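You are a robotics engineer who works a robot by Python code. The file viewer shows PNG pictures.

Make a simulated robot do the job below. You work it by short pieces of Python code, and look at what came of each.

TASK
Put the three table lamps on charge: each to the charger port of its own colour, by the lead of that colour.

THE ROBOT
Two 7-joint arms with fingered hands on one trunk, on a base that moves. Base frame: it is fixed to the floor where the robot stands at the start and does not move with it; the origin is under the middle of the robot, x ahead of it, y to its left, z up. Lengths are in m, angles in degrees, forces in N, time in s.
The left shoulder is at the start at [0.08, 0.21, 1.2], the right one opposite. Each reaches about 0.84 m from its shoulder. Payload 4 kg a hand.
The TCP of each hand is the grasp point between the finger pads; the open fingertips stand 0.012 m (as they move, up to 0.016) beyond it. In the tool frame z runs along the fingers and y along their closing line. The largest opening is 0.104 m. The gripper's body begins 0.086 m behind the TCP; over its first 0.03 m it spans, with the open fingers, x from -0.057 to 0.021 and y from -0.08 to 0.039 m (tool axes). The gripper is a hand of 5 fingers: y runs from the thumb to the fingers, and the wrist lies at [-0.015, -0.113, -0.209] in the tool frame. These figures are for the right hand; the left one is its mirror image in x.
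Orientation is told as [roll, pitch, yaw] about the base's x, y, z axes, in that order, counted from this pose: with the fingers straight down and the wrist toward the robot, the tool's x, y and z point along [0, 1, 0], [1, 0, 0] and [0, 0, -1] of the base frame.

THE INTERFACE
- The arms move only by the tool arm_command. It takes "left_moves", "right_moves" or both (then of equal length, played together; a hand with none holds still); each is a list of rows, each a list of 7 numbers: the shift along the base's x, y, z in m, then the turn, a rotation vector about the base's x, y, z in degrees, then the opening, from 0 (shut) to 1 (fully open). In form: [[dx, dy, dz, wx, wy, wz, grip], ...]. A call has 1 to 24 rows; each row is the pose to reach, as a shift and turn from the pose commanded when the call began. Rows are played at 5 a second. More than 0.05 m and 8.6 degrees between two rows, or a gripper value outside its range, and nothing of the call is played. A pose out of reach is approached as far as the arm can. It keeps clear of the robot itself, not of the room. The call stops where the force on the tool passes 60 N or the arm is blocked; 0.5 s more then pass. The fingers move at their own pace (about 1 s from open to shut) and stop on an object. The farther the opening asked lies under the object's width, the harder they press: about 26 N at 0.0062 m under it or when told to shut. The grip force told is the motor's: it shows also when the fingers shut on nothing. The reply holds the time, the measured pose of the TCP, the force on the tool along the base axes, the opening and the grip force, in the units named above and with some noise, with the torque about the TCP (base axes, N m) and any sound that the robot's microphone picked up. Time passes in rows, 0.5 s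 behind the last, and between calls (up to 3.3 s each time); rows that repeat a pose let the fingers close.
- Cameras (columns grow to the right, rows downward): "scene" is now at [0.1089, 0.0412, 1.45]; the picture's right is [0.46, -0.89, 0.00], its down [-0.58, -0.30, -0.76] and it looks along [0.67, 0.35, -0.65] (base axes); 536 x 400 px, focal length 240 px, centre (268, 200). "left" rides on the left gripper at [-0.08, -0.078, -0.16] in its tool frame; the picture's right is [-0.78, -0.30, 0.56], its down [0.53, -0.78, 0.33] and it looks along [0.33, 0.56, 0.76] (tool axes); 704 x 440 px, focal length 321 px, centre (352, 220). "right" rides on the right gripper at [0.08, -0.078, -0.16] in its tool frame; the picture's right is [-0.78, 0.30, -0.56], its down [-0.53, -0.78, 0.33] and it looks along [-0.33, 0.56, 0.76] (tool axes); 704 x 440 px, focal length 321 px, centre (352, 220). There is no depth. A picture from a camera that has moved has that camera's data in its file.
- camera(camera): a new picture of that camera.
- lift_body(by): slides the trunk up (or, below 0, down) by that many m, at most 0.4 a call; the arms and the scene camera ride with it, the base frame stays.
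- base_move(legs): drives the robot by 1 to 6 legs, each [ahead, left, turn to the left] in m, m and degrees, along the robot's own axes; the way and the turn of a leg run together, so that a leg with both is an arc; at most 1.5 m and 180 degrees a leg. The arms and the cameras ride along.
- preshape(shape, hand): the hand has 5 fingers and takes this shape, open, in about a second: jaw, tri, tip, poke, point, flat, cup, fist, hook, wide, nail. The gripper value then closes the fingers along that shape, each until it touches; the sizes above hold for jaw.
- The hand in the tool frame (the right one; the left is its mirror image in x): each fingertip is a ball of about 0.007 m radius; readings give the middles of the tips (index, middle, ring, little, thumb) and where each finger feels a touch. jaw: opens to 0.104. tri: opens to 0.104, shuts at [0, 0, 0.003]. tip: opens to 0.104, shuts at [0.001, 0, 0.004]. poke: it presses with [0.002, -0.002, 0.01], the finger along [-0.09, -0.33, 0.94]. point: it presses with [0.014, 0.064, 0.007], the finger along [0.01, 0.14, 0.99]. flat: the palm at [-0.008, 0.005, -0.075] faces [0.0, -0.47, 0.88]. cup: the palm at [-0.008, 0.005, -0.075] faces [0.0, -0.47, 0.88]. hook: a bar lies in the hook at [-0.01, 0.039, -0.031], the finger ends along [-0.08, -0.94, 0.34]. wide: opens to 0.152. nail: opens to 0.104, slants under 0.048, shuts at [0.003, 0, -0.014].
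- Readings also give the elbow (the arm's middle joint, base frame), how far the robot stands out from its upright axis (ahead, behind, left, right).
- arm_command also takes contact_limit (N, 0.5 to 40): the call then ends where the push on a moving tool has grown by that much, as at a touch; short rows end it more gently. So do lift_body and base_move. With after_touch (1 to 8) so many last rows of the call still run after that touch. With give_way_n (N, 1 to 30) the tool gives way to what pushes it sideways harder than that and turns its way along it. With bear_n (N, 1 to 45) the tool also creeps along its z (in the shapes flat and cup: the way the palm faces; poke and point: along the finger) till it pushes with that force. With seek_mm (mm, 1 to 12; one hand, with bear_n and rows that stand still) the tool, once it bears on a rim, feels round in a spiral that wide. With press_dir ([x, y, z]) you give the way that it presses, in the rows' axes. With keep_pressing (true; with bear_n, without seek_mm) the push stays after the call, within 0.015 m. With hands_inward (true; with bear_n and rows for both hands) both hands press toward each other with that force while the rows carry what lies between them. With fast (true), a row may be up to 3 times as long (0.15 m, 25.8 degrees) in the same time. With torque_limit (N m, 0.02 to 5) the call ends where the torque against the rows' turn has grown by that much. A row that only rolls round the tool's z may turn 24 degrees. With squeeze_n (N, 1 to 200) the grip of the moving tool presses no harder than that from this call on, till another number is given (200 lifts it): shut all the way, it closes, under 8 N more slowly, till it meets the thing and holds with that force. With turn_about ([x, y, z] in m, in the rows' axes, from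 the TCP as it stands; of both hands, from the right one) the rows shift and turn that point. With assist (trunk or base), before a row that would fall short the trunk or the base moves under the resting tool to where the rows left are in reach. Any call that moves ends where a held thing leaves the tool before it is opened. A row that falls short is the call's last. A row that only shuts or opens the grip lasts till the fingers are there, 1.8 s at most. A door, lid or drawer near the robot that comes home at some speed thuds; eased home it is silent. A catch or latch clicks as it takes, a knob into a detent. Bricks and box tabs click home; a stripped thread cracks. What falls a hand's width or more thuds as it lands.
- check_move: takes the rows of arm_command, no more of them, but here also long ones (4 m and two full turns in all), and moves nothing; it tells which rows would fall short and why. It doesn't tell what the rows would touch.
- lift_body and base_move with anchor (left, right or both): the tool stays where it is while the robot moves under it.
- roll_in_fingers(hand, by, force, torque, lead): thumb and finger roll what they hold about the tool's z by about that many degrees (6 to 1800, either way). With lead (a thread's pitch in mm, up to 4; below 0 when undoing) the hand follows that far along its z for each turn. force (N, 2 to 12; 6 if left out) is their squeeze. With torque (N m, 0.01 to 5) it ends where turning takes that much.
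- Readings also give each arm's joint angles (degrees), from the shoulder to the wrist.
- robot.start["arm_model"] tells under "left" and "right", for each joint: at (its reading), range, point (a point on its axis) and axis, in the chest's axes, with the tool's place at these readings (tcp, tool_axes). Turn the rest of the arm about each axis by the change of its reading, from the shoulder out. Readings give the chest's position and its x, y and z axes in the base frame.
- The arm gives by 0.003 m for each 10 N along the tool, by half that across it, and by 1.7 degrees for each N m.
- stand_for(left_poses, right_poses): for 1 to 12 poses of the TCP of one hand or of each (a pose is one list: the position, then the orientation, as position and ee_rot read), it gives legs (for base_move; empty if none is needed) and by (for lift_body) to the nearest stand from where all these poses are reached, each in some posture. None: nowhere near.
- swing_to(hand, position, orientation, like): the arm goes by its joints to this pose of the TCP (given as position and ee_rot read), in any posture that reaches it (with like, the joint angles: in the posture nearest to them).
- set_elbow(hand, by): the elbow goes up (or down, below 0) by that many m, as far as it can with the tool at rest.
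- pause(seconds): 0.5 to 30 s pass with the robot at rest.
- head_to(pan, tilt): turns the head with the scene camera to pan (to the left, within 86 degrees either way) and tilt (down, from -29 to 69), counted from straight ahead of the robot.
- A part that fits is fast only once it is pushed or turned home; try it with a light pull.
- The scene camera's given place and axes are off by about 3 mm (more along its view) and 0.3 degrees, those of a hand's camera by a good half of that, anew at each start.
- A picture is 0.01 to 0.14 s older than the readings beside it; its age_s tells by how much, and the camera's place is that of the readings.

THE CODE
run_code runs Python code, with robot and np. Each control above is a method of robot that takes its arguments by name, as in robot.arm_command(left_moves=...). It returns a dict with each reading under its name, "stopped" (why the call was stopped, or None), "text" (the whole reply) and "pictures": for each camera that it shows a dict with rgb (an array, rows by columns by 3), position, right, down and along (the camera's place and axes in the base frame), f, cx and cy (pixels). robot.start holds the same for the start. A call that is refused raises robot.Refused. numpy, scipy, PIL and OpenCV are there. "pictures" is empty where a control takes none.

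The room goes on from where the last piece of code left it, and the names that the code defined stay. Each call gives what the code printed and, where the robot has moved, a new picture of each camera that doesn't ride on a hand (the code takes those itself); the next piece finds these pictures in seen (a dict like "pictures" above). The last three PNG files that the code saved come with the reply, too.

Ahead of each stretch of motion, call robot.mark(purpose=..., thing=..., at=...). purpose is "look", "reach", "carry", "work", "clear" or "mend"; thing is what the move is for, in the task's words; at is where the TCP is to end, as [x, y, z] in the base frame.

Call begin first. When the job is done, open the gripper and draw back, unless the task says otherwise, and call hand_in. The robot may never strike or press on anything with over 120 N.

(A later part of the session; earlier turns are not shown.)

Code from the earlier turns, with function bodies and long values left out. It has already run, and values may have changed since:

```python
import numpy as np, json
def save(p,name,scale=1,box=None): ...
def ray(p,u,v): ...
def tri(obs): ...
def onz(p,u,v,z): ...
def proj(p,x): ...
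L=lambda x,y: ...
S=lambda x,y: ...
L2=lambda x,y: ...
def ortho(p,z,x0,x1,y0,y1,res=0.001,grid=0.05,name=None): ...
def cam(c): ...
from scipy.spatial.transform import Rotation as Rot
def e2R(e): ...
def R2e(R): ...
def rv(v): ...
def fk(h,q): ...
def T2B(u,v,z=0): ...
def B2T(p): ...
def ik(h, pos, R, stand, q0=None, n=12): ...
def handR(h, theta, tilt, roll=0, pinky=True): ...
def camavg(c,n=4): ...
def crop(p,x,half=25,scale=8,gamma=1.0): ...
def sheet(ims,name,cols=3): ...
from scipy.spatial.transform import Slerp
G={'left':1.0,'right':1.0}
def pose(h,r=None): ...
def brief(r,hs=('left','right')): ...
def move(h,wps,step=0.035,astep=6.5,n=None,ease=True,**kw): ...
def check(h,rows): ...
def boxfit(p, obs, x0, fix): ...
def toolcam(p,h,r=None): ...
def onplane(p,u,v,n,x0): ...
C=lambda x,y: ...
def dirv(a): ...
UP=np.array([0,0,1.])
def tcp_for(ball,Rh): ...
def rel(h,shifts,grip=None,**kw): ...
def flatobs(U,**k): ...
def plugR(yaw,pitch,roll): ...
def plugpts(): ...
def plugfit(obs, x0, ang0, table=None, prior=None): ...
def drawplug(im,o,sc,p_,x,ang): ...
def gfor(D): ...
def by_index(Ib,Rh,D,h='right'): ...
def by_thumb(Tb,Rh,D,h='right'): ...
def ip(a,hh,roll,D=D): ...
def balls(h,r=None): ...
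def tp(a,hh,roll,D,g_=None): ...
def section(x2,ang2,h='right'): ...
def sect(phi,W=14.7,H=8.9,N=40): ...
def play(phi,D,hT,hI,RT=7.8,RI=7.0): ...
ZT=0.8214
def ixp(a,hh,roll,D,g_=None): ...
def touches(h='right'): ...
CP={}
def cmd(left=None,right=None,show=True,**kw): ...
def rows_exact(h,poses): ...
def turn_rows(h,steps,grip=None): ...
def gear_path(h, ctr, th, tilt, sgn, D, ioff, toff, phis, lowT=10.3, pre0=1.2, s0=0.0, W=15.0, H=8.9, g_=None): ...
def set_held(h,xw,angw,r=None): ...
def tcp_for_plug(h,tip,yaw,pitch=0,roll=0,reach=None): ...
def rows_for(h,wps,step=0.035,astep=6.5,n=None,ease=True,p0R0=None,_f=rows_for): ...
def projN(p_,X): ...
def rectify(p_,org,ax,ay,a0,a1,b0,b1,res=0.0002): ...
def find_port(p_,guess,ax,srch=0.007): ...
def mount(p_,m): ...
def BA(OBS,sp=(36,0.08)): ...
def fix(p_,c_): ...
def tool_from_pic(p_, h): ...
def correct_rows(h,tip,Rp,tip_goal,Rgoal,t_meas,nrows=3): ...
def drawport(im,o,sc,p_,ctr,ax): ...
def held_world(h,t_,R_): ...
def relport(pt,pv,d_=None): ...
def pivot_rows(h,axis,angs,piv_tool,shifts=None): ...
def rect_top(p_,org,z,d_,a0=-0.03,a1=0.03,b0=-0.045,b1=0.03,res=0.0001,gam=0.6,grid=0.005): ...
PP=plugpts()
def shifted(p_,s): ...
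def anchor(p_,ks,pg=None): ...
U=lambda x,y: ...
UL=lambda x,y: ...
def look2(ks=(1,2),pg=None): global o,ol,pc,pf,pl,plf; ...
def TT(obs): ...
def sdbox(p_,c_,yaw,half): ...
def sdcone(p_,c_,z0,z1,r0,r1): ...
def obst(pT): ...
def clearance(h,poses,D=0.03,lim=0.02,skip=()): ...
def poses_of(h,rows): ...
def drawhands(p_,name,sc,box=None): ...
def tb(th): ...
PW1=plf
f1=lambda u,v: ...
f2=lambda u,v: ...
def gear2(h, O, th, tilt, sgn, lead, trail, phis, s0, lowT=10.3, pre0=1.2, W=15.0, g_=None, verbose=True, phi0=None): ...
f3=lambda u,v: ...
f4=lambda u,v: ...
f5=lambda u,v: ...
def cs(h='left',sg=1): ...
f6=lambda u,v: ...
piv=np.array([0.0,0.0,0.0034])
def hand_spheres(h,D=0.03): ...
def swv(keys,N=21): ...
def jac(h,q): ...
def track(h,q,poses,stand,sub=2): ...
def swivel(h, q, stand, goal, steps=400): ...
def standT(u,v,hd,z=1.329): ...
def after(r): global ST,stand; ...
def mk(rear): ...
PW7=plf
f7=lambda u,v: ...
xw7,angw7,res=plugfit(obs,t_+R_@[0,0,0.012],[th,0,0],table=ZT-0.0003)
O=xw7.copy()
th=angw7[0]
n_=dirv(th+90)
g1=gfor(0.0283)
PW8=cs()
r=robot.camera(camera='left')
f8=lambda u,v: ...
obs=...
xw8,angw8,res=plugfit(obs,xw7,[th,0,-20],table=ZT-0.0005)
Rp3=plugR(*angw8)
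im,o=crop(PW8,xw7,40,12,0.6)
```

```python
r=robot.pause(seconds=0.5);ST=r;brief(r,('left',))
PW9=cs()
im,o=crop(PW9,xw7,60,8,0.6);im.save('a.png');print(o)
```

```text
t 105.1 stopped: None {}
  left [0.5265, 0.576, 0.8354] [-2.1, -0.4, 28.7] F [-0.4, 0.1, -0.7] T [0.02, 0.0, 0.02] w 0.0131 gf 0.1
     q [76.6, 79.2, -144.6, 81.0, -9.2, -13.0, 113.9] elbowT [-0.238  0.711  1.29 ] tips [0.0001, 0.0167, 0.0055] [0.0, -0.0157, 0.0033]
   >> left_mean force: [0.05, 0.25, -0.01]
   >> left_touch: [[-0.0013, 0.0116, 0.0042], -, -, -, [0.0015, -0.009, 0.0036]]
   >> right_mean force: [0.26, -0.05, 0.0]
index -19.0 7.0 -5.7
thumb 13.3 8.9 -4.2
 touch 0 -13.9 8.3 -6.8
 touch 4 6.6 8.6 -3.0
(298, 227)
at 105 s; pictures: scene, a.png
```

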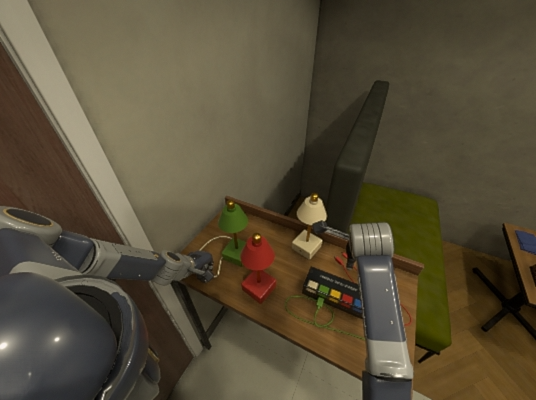

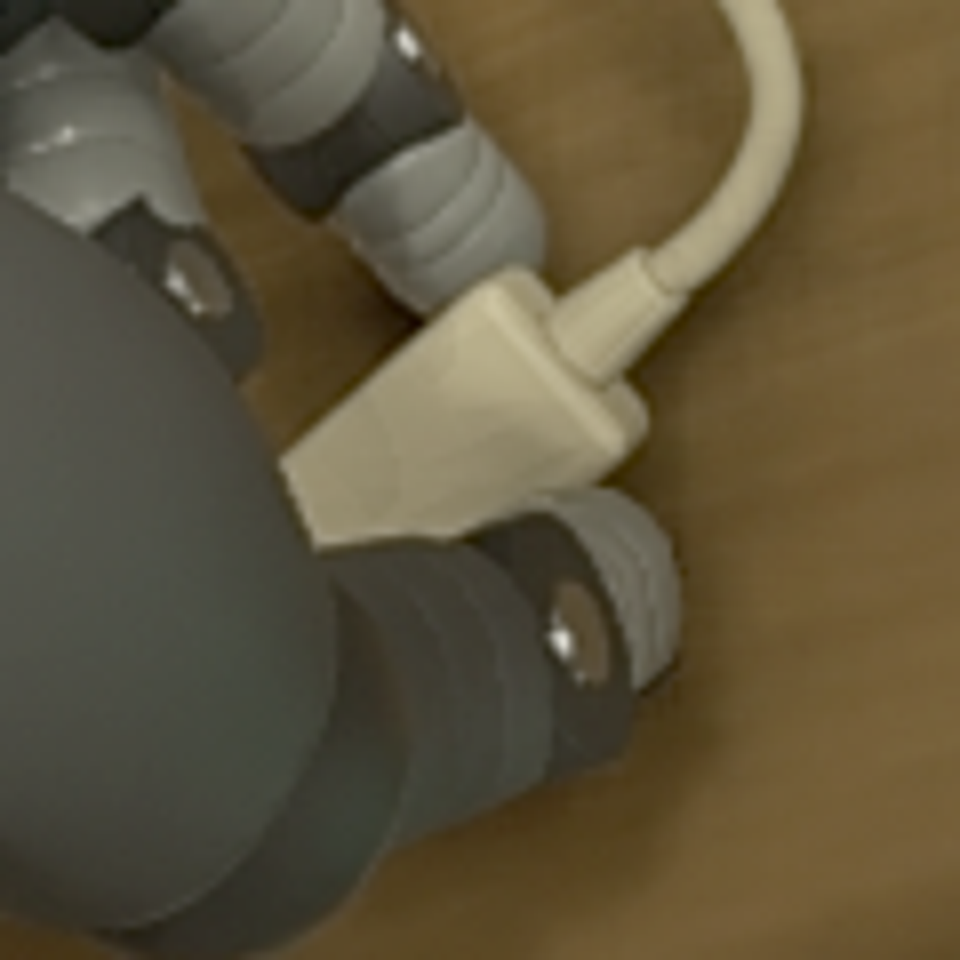

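```python
t_,R_=tool_from_pic(camavg('left',5),'left');print((t_-CP['left'][0])*1e3)
CP['left']=(t_,CP['left'][1])
e=R2e(CP['left'][1]);print(e)
P0=B2T(CP['left'][0]+CP['left'][1]@piv)
rear=P0[:2]-0.008*np.array([np.cos(np.radians(101)),np.sin(np.radians(101))])
ks=[(P0[0],P0[1],0,101.2,-2)]
for thT,tl,dz in [(88,17,0.0),(76,36,0.0),(66,55,0.0)]:
    ks.append((rear[0]+0.0085*np.cos(np.radians(thT)),rear[1]+0.0085*np.sin(np.radians(thT)),dz,thT,tl))
s_=[(a,b,G['left']) for a,b,_ in swv(ks,11)]
s_=[(a,b,c) for a,b,c in s_]
print(clearance('left',[(a,b) for a,b,_ in s_],lim=0.04),B2T(s_[-1][0]))
rows=rows_exact('left',s_);print(np.round(rows[0],4));check('left',rows)
```

```text
[ 0.8498461   1.06056157 -2.49935579]
[-2.1 -0.4 28.6]
{'red base': (0.039, 'iMCP', 10), 'table': (0.007, 'iDIP', 10)} [0.0504 0.6529 0.8323]
[ 0.0003  0.0001 -0.      2.9476  0.9243 -1.9896  0.1279]
every row is in reach
left fingertips at the last pose, as now bent (base frame): [[0.547, 0.577, 0.83], [0.524, 0.542, 0.867], [0.521, 0.545, 0.884], [0.52, 0.546, 0.897], [0.517, 0.58, 0.831]]
at 105 s; pictures: scene
```

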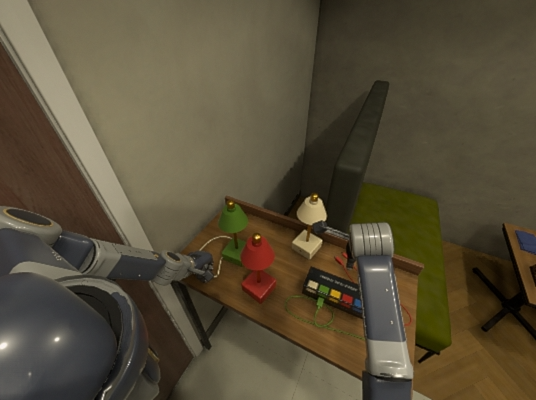

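```python
robot.mark(purpose='carry',thing="white lead's flat plug",at=[float(x) for x in s_[-1][0]])
r=cmd(left=rows,contact_limit=12)
print(list(r['pictures'].keys()))
if 'left' in r['pictures']:
    t_,R_=tool_from_pic(r['pictures']['left'],'left');t2,R2=pose('left');print(R2.T@(t_-t2)*1e3,np.degrees(Rot.from_matrix(R2.T@R_).as_rotvec()))
```

```text
t 108.0 stopped: None {}
  left [0.5318, 0.5752, 0.832] [55.3, -0.1, -6.7] F [0.0, -0.1, 0.4] T [-0.01, -0.01, 0.0] w 0.0162 gf 2.0
     q [87.6, 55.6, -143.2, 82.6, -48.5, -47.5, 62.8] elbowT [-0.297  0.681  1.177] tips [-0.0008, 0.0133, 0.0027] [0.0003, -0.0148, 0.0027]
   >> left_touch: [[0.0012, 0.0082, -0.001], -, -, -, [-0.0012, -0.0076, 0.0065]]
   >> left joints allow a turn about the tool's z of: [230.0, -140.0]
[]
at 108 s; pictures: scene
```

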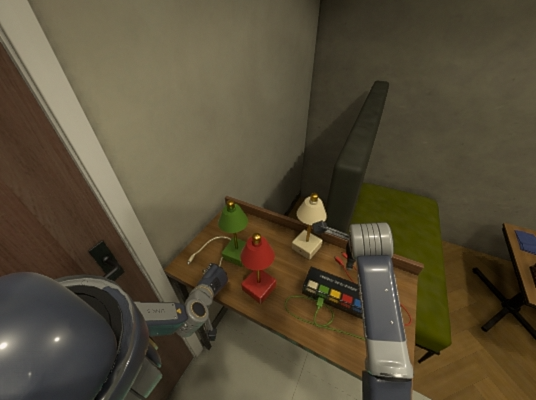

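```python
pl=camavg('left',5);plf=fix(pl,'left');PW10=plf
save(pl,'a.png',1.8)
t_,R_=tool_from_pic(pl,'left');print(B2T(t_),(t_-CP['left'][0])*1e3,(t_-pose('left')[0])*1e3)
im,o=crop(plf,t_+R_@[0,0,0.003],40,12,0.6);im.save('b.png');print(o)
```

```text
[0.0489 0.654  0.8309] [-1.76216102  0.63881966 -1.30588109] [ 0.13723882  0.23071061 -1.05572121]
(320, 238)
at 108 s; pictures: a.png, b.png
```

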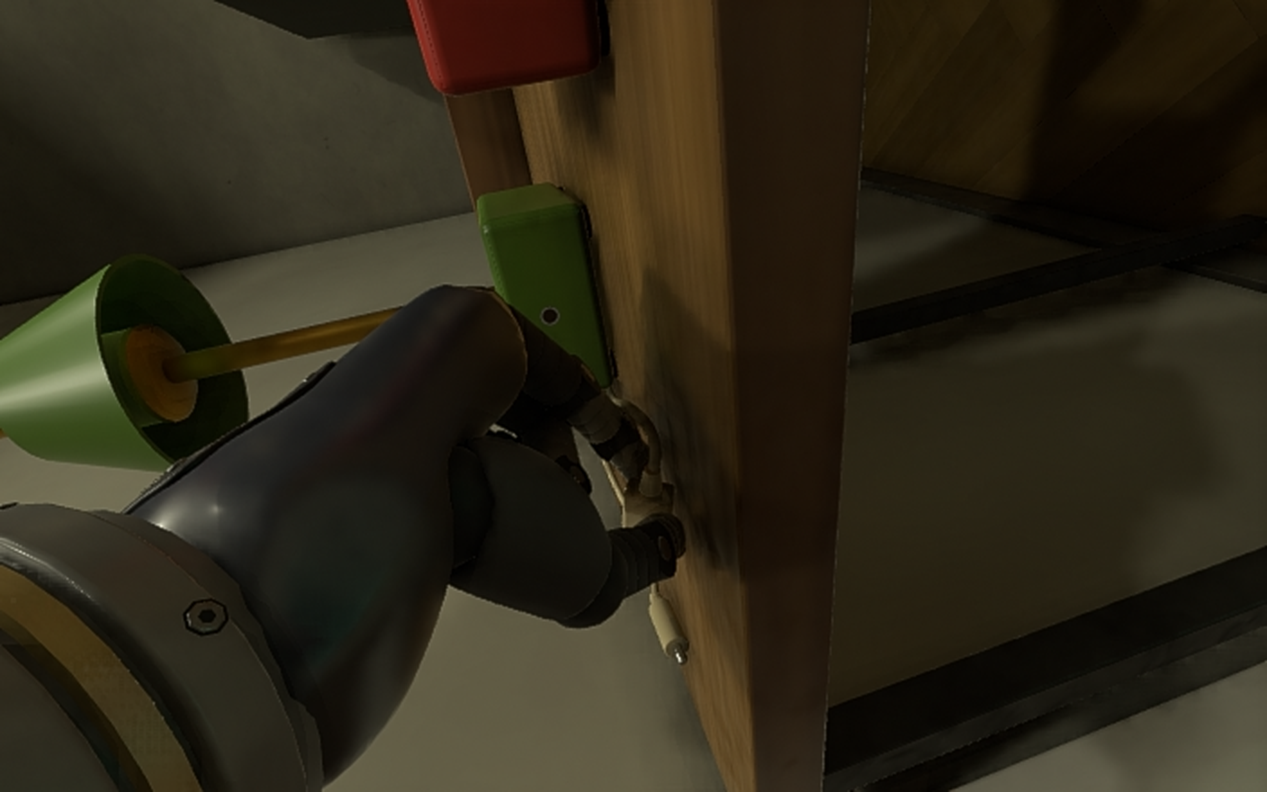

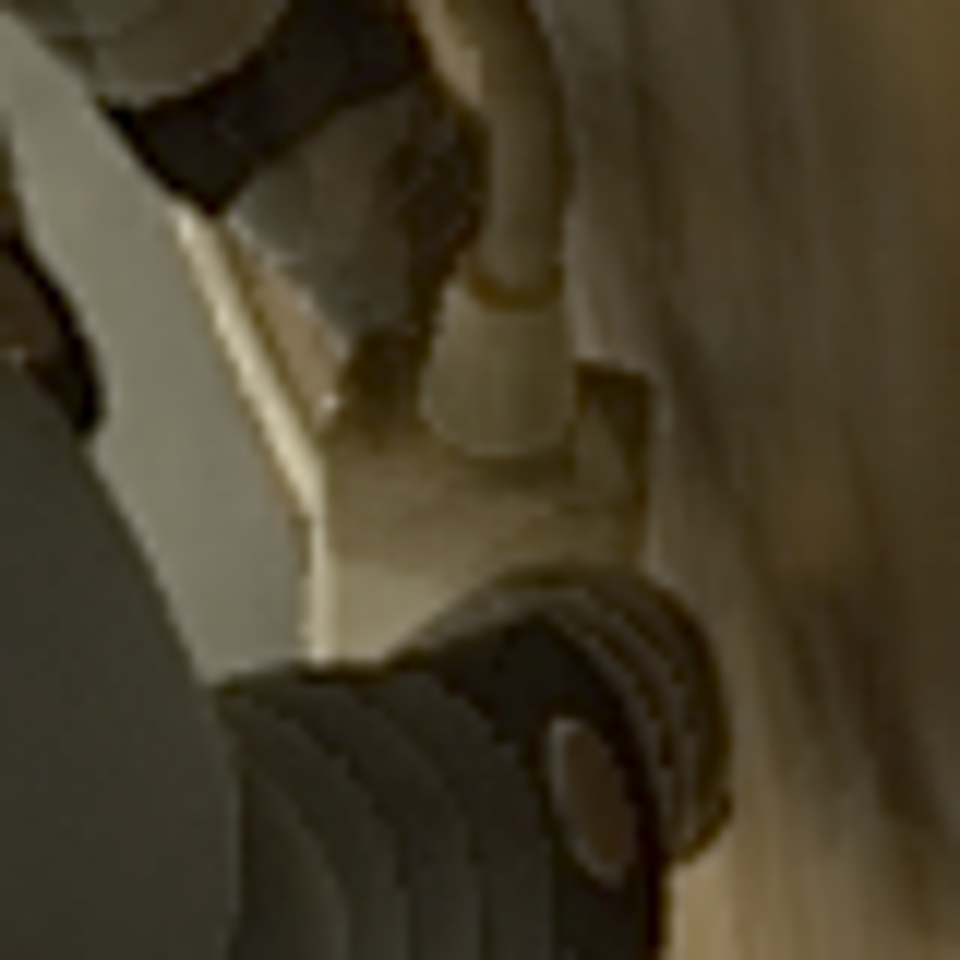

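```python
f9=lambda u,v:(320+u/12,238+v/12)
obs=[(PW10,'rtr',f9(325,445)),(PW10,'rbr',f9(355,335)),(PW10,'rbl',f9(660,372)),(PW10,'rtl',f9(640,500)),(PW10,'boot',f9(515,280))]
t_,R_=tool_from_pic(pl,'left')
xw9,angw9,res=plugfit(obs,t_+R_@[0,0,0.006],[tb(95),0,-85],table=ZT-0.0005,prior=lambda x,Rp:[((x[:3]-t_)@dirv(tb(66))-0.008)*300]);print(B2T(xw9),angw9.round(1),res)
im,o=crop(PW10,t_+R_@[0,0,0.003],40,12,0.6);drawplug(im,np.array(o),12,PW10,xw9,angw9).save('a.png')
O=xw9.copy();O[2]=ZT;th=angw9[0];cs();
ps=camavg('scene',6);im,o=crop(ps,xw9,36,13,0.7);drawplug(im,np.array(o),13,ps,xw9,angw9).save('b.png')
```

```text
[0.042  0.6574 0.8309] [101.5   4.1 -62.2] [-1.3  1.9 -0.2 -0.7  0.7 -0.7 -0.2  0.8 -2.3 -0.3 -0.6  2.  -2.3]
index -20.3 7.4 -5.1
thumb 6.2 8.2 4.3
 touch 0 -14.9 11.1 -5.3
 touch 4 -1.4 4.8 4.2
at 108 s; pictures: a.png, b.png
```

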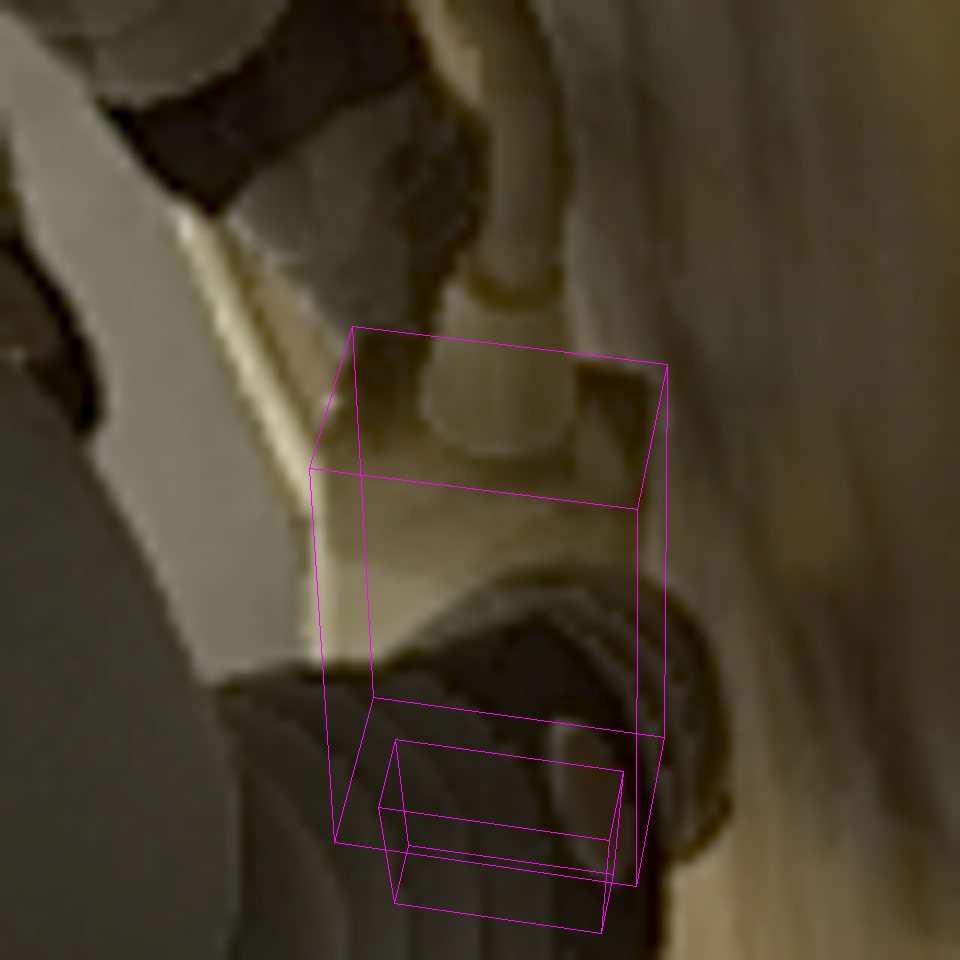

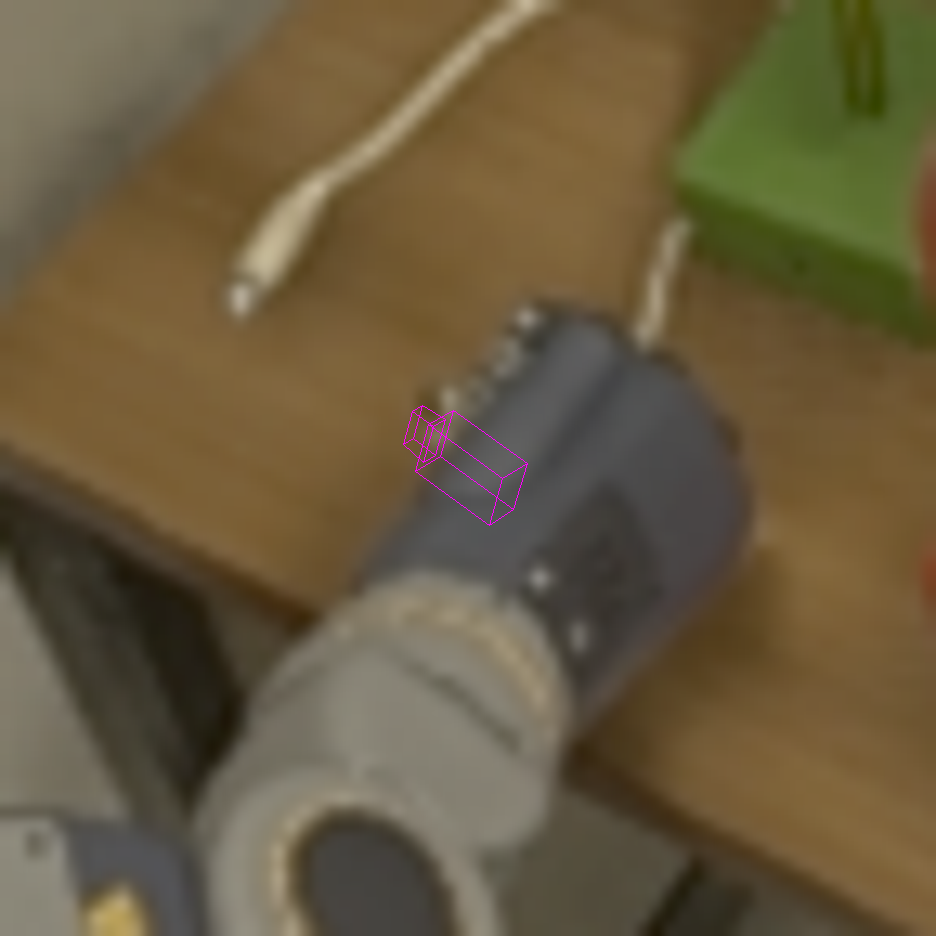

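```python
t_,R_=tool_from_pic(pl,'left');ti=t_+R_@np.array(ST['left_touch'][0]);tt_=t_+R_@np.array(ST['left_touch'][4])
def pri(x,Rp):
    a=Rp.T@(ti-x[:3]);b=Rp.T@(tt_-x[:3])
    return np.r_[((a+b)/2)[1:]*500,((a+b)[0]/2+0.0055)*300]
xw9,angw9,res=plugfit(obs,xw9,[tb(90),0,-62],table=ZT-0.0005,prior=pri);print(B2T(xw9),angw9.round(1),res)
Rp=plugR(*angw9);print(Rp.T@(ti-xw9)*1e3,Rp.T@(tt_-xw9)*1e3)
im,o=crop(PW10,t_+R_@[0,0,0.003],40,12,0.5);sheet([im.copy(),drawplug(im,np.array(o),12,PW10,xw9,angw9)],'a.png')
print(B2T(PW10['position']))
```

```text
[0.0446 0.6585 0.8309] [ 97.9   4.3 -63.2] [-1.5  2.  -0.8 -1.2 -0.2 -1.  -0.7  1.  -2.5  0.3 -1.   2.1 -0.7 -2.9  1.1]
[ -5.79771819  -7.67570727 -10.50786957] [ 2.32991282  4.85620839 -1.09815629]
[-0.0976  0.5239  0.8568]
at 108 s; pictures: a.png
```

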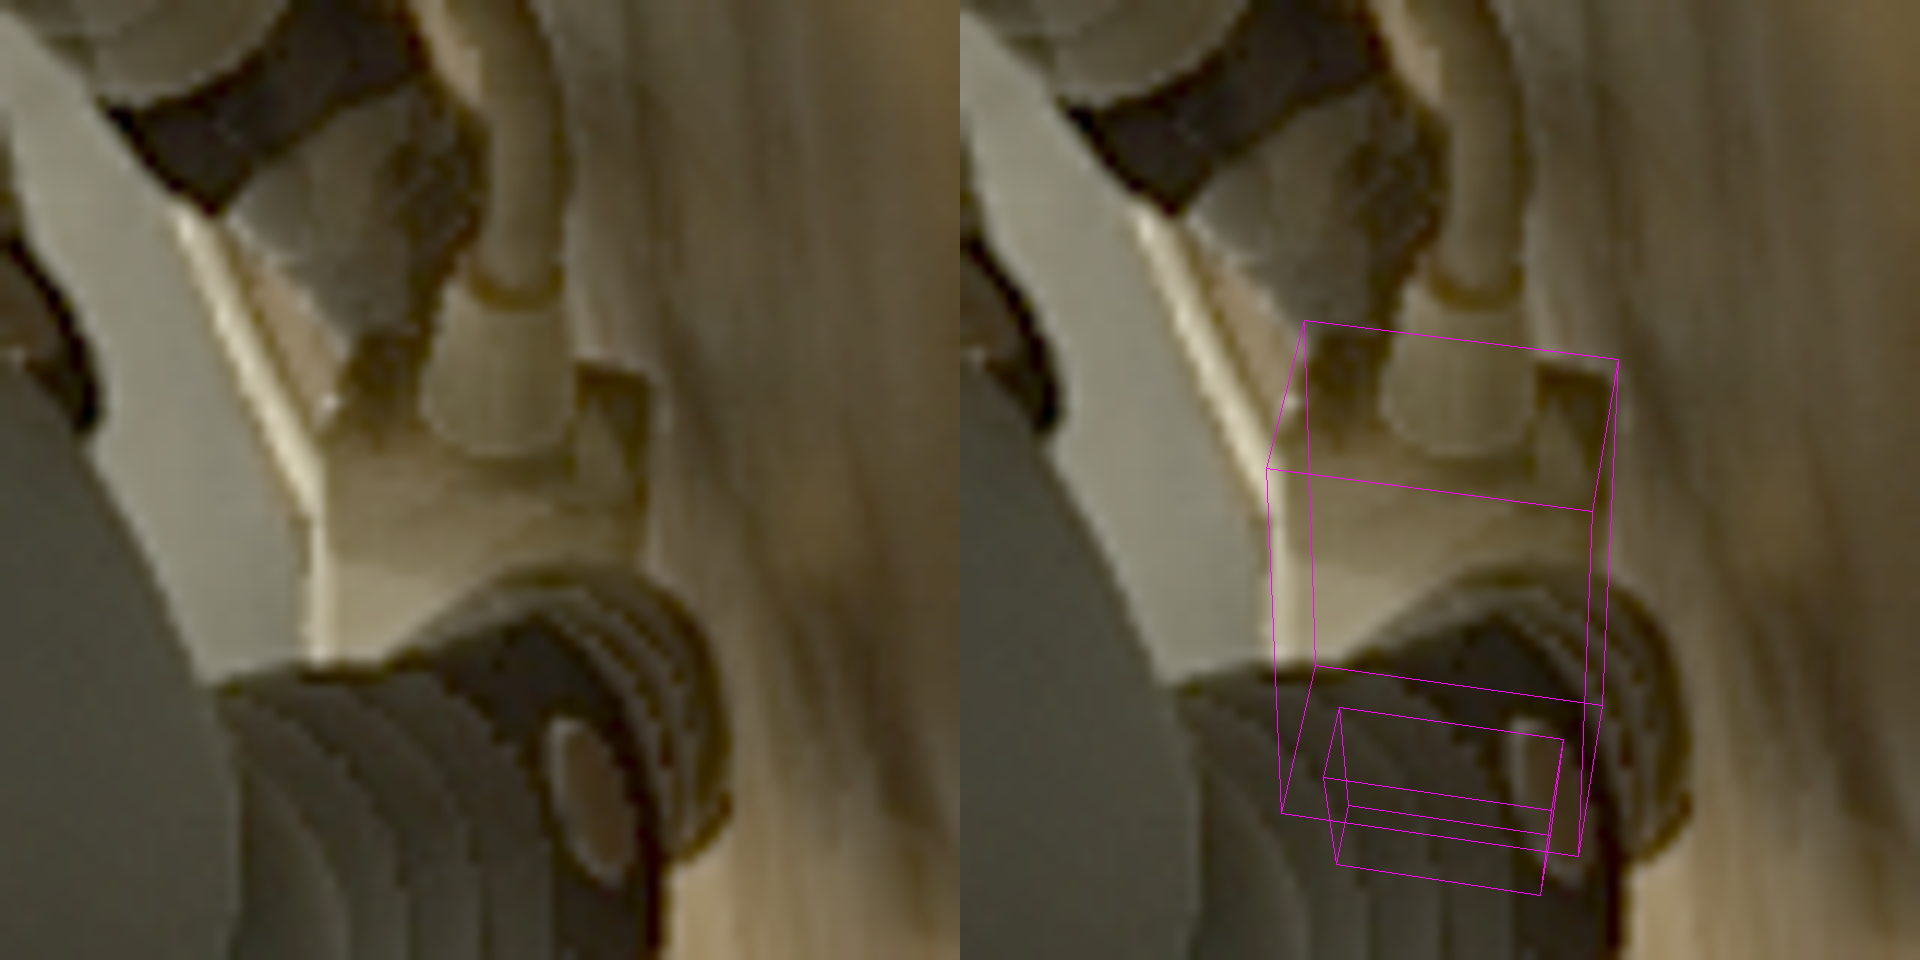

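```python
Pc=T2B(0.048,0.655,ZT)
Rn=handR('left',tb(80),47,0)
tgt=Pc+UP*0.031-Rn@piv
robot.mark(purpose='mend',thing="white lead's flat plug (let go to grip anew)",at=[float(x) for x in tgt])
t0,R0_=CP['left'];Rm=Slerp([0,1],Rot.from_matrix([R0_,Rn]));g2=gfor(0.036)
sq=[(t0,R0_,g2),(t0+UP*0.003,R0_,g2),(t0+(tgt-t0)*0.5,Rm(0.3).as_matrix(),g2),(t0+(tgt-t0)*0.9,Rm(0.7).as_matrix(),g2),(tgt,Rn,gfor(0.0288))]
print(clearance('left',[(a,b) for a,b,_ in sq],lim=0.03))
r=cmd(left=rows_exact('left',sq))
```

```text
{'table': (0.007, 'iDIP', 0)}
t 110.1 stopped: None {}
  left [0.5293, 0.5744, 0.8536] [47.0, -0.4, 7.2] F [0.7, -0.2, 0.1] T [0.01, -0.03, -0.02] w 0.0159 gf 2.5
     q [87.3, 56.2, -135.3, 90.1, -26.9, -53.3, 53.0] elbowT [-0.297  0.679  1.176] tips [0.0001, 0.0151, 0.0038] [-0.0001, -0.0145, 0.0032]
   >> left joints allow a turn about the tool's z of: [230.0, -150.0]
at 110 s; pictures: scene
```

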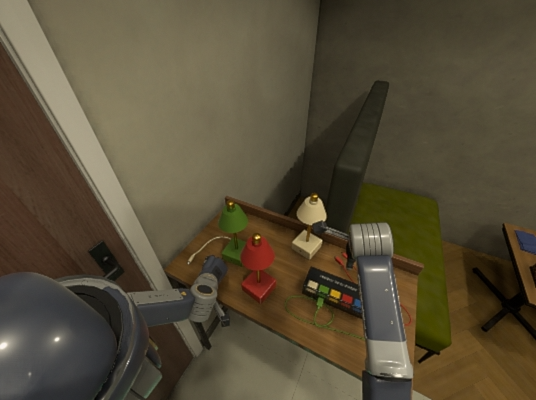

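```python
pl=camavg('left',5);plf=fix(pl,'left');PW11=plf
save(pl,'a.png',1.8)
im,o=crop(plf,xw9,40,12,0.6);im.save('b.png');print(o)
```

```text
(354, 236)
at 110 s; pictures: a.png, b.png
```

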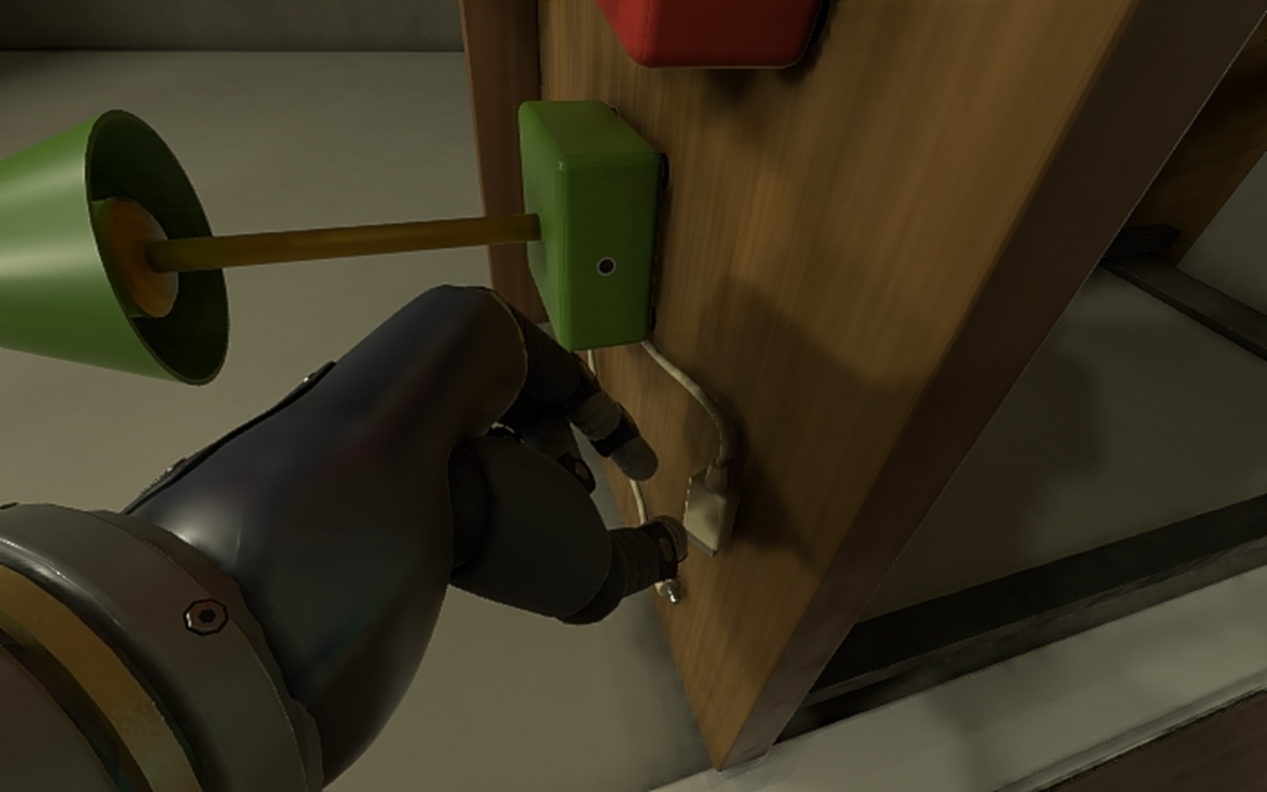

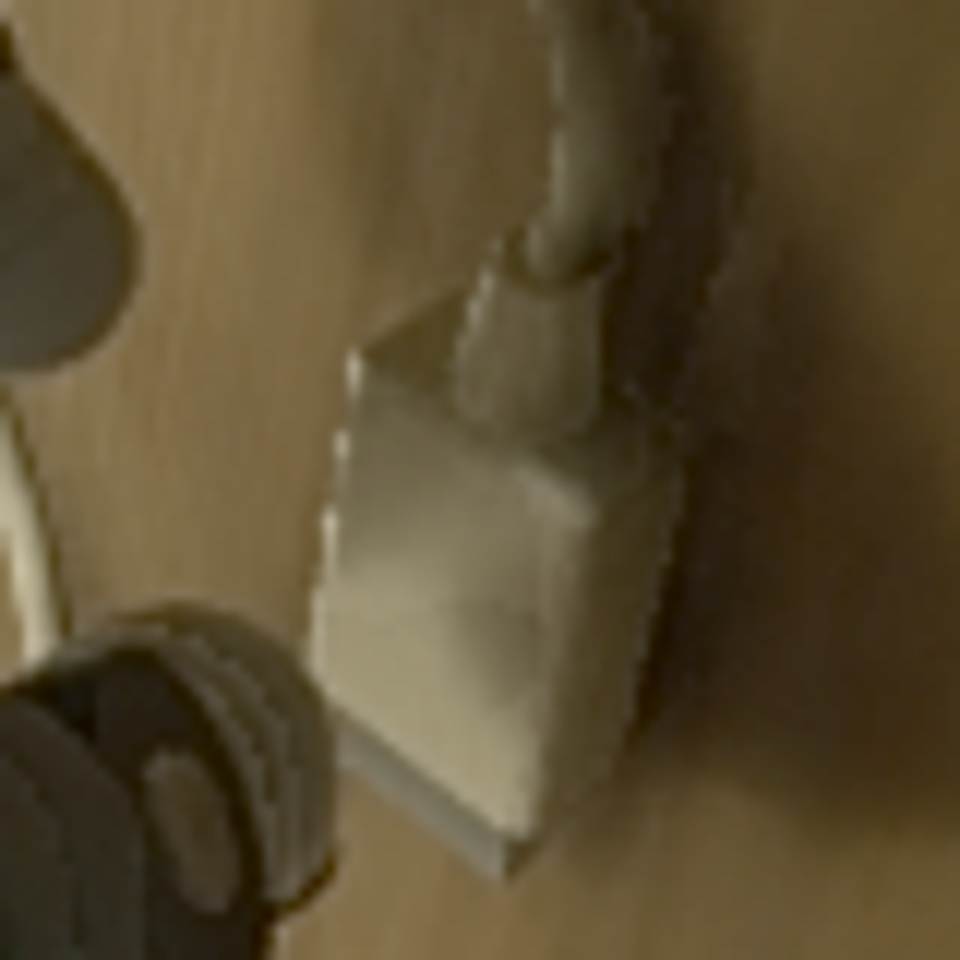

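```python
fa=lambda u,v:(354+u/12,236+v/12)
obs=[(PW11,'rtr',fa(348,350)),(PW11,'rbr',fa(470,275)),(PW11,'rtl',fa(598,518)),(PW11,'rbl',fa(705,440)),(PW11,'ftr',fa(305,682)),(PW11,'ftl',fa(528,843)),(PW11,'fbl',fa(635,748)),(PW11,'boot',fa(555,245)),(PW11,'mtl',fa(505,885))]
for tab in (None,ZT,ZT-0.001):
    xa,anga,res=plugfit(obs,xw9,[tb(85),0,-40],table=tab);print(B2T(xa),anga.round(1),res)
im,o=crop(PW11,xw9,40,12,0.6);drawplug(im,np.array(o),12,PW11,xa,anga).save('a.png')
print(B2T(PW11['position']))
# green socket seen in three views
for p_,g_ in((PW7,(693.5/1.8,238.5/1.8)),(PW10,(549.5/1.8,315.5/1.8)),(PW11,(606/1.8,266.5/1.8)),(PW1,(964/1.8,765/1.8))): print(g_)
X,res=tri([(PW7,693.5/1.8,238.5/1.8),(PW10,549.5/1.8,315.5/1.8),(PW11,606/1.8,266.5/1.8),(PW1,964/1.8,765/1.8)]);print('green socket',X,B2T(X),res)
```

```text
[0.0446 0.6659 0.8287] [111.6  -0.4 -27. ] [ 0.7  0.2  0.2 -1.  -0.5  0.   0.1 -1.6  0.3  0.2 -0.4  0.6 -0.4  0.3 -0.1  1.5  0.1 -0.1]
[0.0438 0.6646 0.8293] [111.3  -0.5 -27. ] [ 0.6  0.1  0.1 -1.2 -0.4  0.1  0.3 -1.7  0.1  0.2 -0.4  0.7 -0.4  0.3 -0.1  1.4  0.  -0.  -0.  -0.2]
[0.0452 0.6668 0.8282] [111.8  -0.2 -27. ] [ 0.8  0.2  0.2 -0.9 -0.5 -0.1  0.1 -1.7  0.3  0.2 -0.4  0.5 -0.4  0.3 -0.1  1.5  0.1 -0.1  0.  -0.1]
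[-0.0637  0.4984  0.9057]
(385.27777777777777, 132.5)
(305.27777777777777, 175.27777777777777)
(336.6666666666667, 148.05555555555554)
(535.5555555555555, 425.0)
green socket [0.6242 0.5642 0.8438] [0.1335 0.6156 0.8438] [0.0017, 0.0011, 0.001, 0.0006]
at 110 s; pictures: a.png
```

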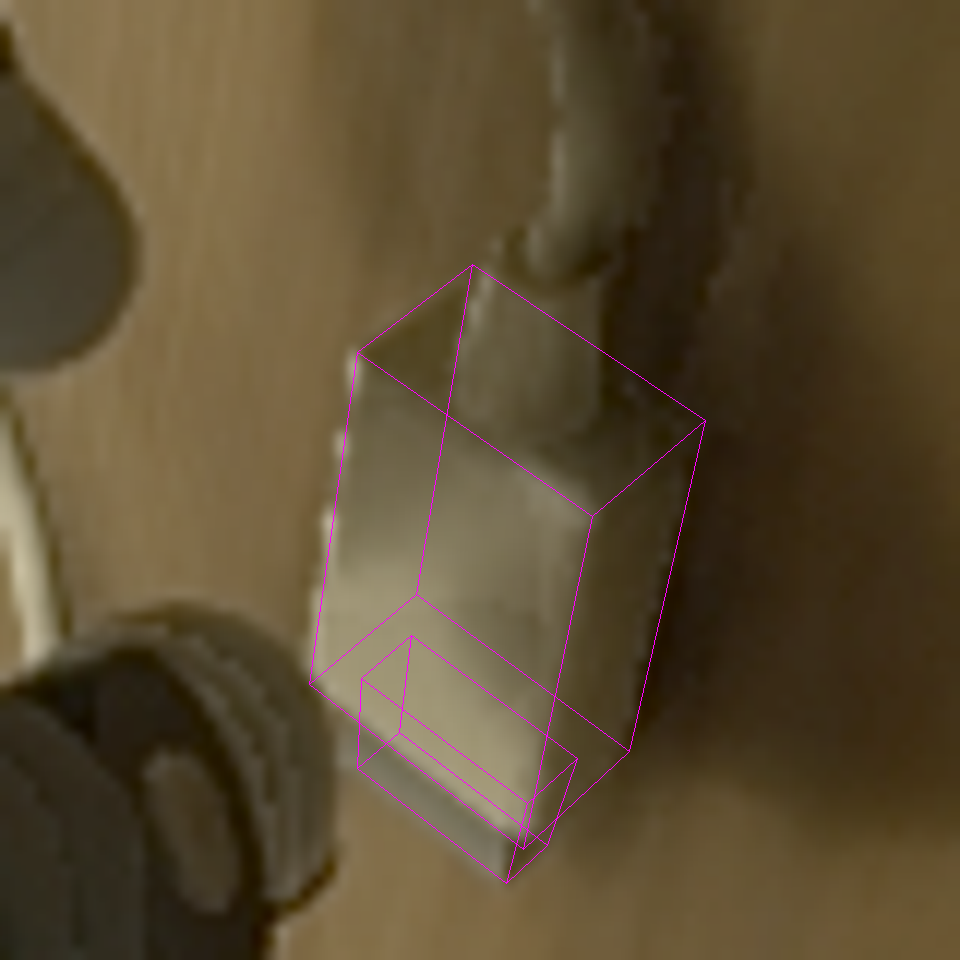

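```python
th=111.6;xa=T2B(0.0447,0.666,0.8287);Rp=plugR(th,0,-27);d_=dirv(th);n_=dirv(th+90)
O=xa+Rp@np.array([-0.002,0.0077,-0.0048]);O[2]=ZT
Rg=handR('left',th,55,-14.5)
mid=O-n_*0.0027+UP*0.0118
tg=mid-Rg@piv;g3=gfor(0.035)
robot.mark(purpose='reach',thing="white lead's flat plug",at=[float(x) for x in tg])
rows=rows_for('left',[(tg+UP*0.013,Slerp([0,1],Rot.from_matrix([CP['left'][1],Rg]))(0.85).as_matrix(),g3),(tg+UP*0.003,Rg,g3)],step=0.008,astep=6)
for w in rows: w[6]=g3
last=rows[-1]
rows+= [last[:2]+[last[2]-z]+last[3:] for z in (0.002,0.0035,0.005,0.006)]
print(len(rows),clearance('left',poses_of('left',rows),lim=0.03))
r=cmd(left=rows,contact_limit=1.8)
```

```text
11 {'table': (0.003, 'tIP', 10)}
t 113.1 stopped: stopped in row 11 (left hand): the force on the tool changed by as much as was asked; the commanded pose now lies on the row's line, as far along as the tool got {}
  left [0.5222, 0.5811, 0.8337] [55.3, -14.8, 21.3] F [-0.5, -0.4, 1.3] T [0.02, 0.04, 0.05] w 0.0214 gf 0.0
     q [86.2, 39.5, -133.6, 75.2, -48.4, -70.0, 69.5] elbowT [-0.298  0.622  1.108] tips [0.0001, 0.0167, 0.004] [0.0013, -0.0185, 0.0031]
   >> left_touch: [-, -, -, -, [-0.0029, -0.02, 0.012]]
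   >> left joints allow a turn about the tool's z of: [230.0, -110.0]
   >> stopped in row 11 (left hand): the force on the tool changed by as much as was asked; the commanded pose now lies on the row's line, as far along as the tool got
at 113 s; pictures: scene
```

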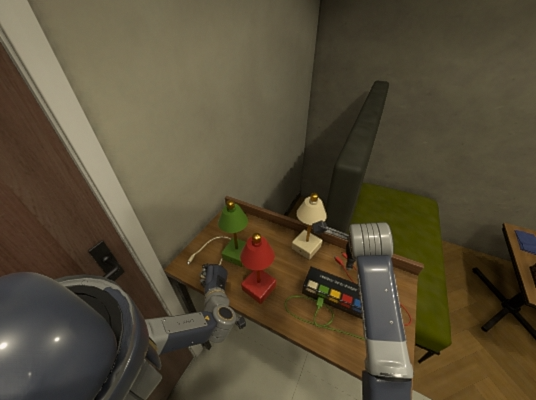

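```python
PW12=cs('left',-1)
im,o=crop(PW12,xa,40,12,0.5);print(o);sheet([im.copy(),drawplug(im,np.array(o),12,PW12,xa,[th,0,-27])],'a.png')
```

```text
index 19.8 14.3 0.2
thumb -14.6 6.7 0.5
 touch 4 -13.9 -1.9 5.4
(325, 238)
at 113 s; pictures: a.png
```

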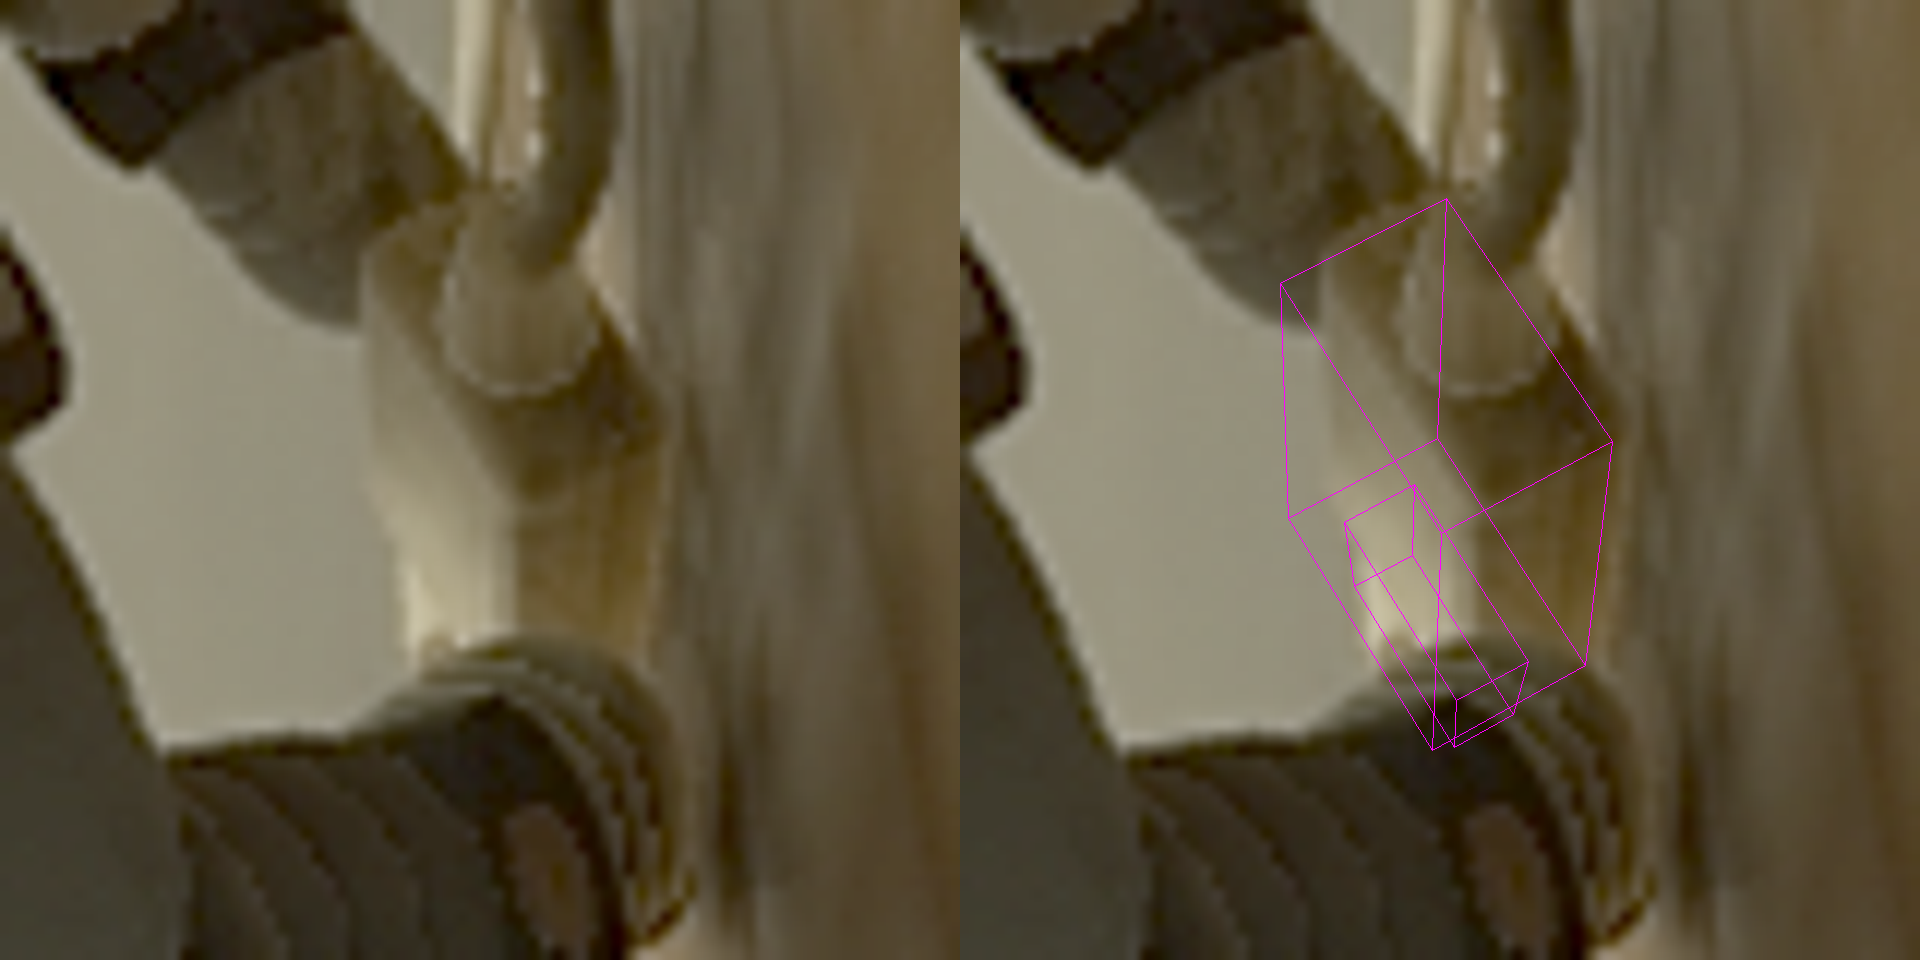

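```python
r=rel('left',[UP*0.0003]*4,grip=gfor(0.027),squeeze_n=2)
```

```text
t 114.4 stopped: None {}
  left [0.5222, 0.581, 0.8337] [55.3, -14.8, 21.3] F [0.0, -0.3, -0.4] T [0.01, 0.02, -0.04] w 0.0165 gf 1.9
     q [86.3, 39.5, -133.7, 75.3, -48.4, -70.0, 69.6] elbowT [-0.298  0.626  1.108] tips [-0.0011, 0.014, 0.0044] [0.0002, -0.015, 0.0035]
   >> left_mean force: [0.07, -0.13, 0.68]
   >> left_touch: [[-0.0014, 0.0096, 0.0035], -, -, -, [-0.0007, -0.0091, 0.0038]]
   >> right_mean force: [0.1, 0.05, 0.12]
   >> left joints allow a turn about the tool's z of: [230.0, -110.0]
at 114 s; pictures: scene
```

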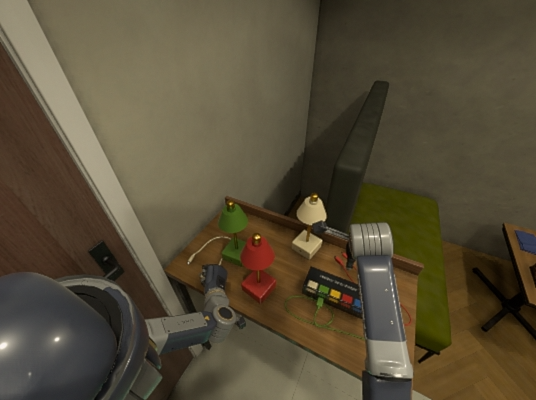

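```python
PW13=cs('left',-1)
im2,o=crop(PW13,xa,40,12,0.5);print(o);sheet([im2.copy(),drawplug(im2,np.array(o),12,PW13,xa-UP*0.0016,[th,0,-27])],'a.png')
```

```text
index 17.4 12.4 -0.1
thumb -11.1 6.5 0.2
 touch 0 13.0 11.5 -1.0
 touch 4 -5.1 7.1 -0.1
(325, 238)
at 114 s; pictures: a.png
```

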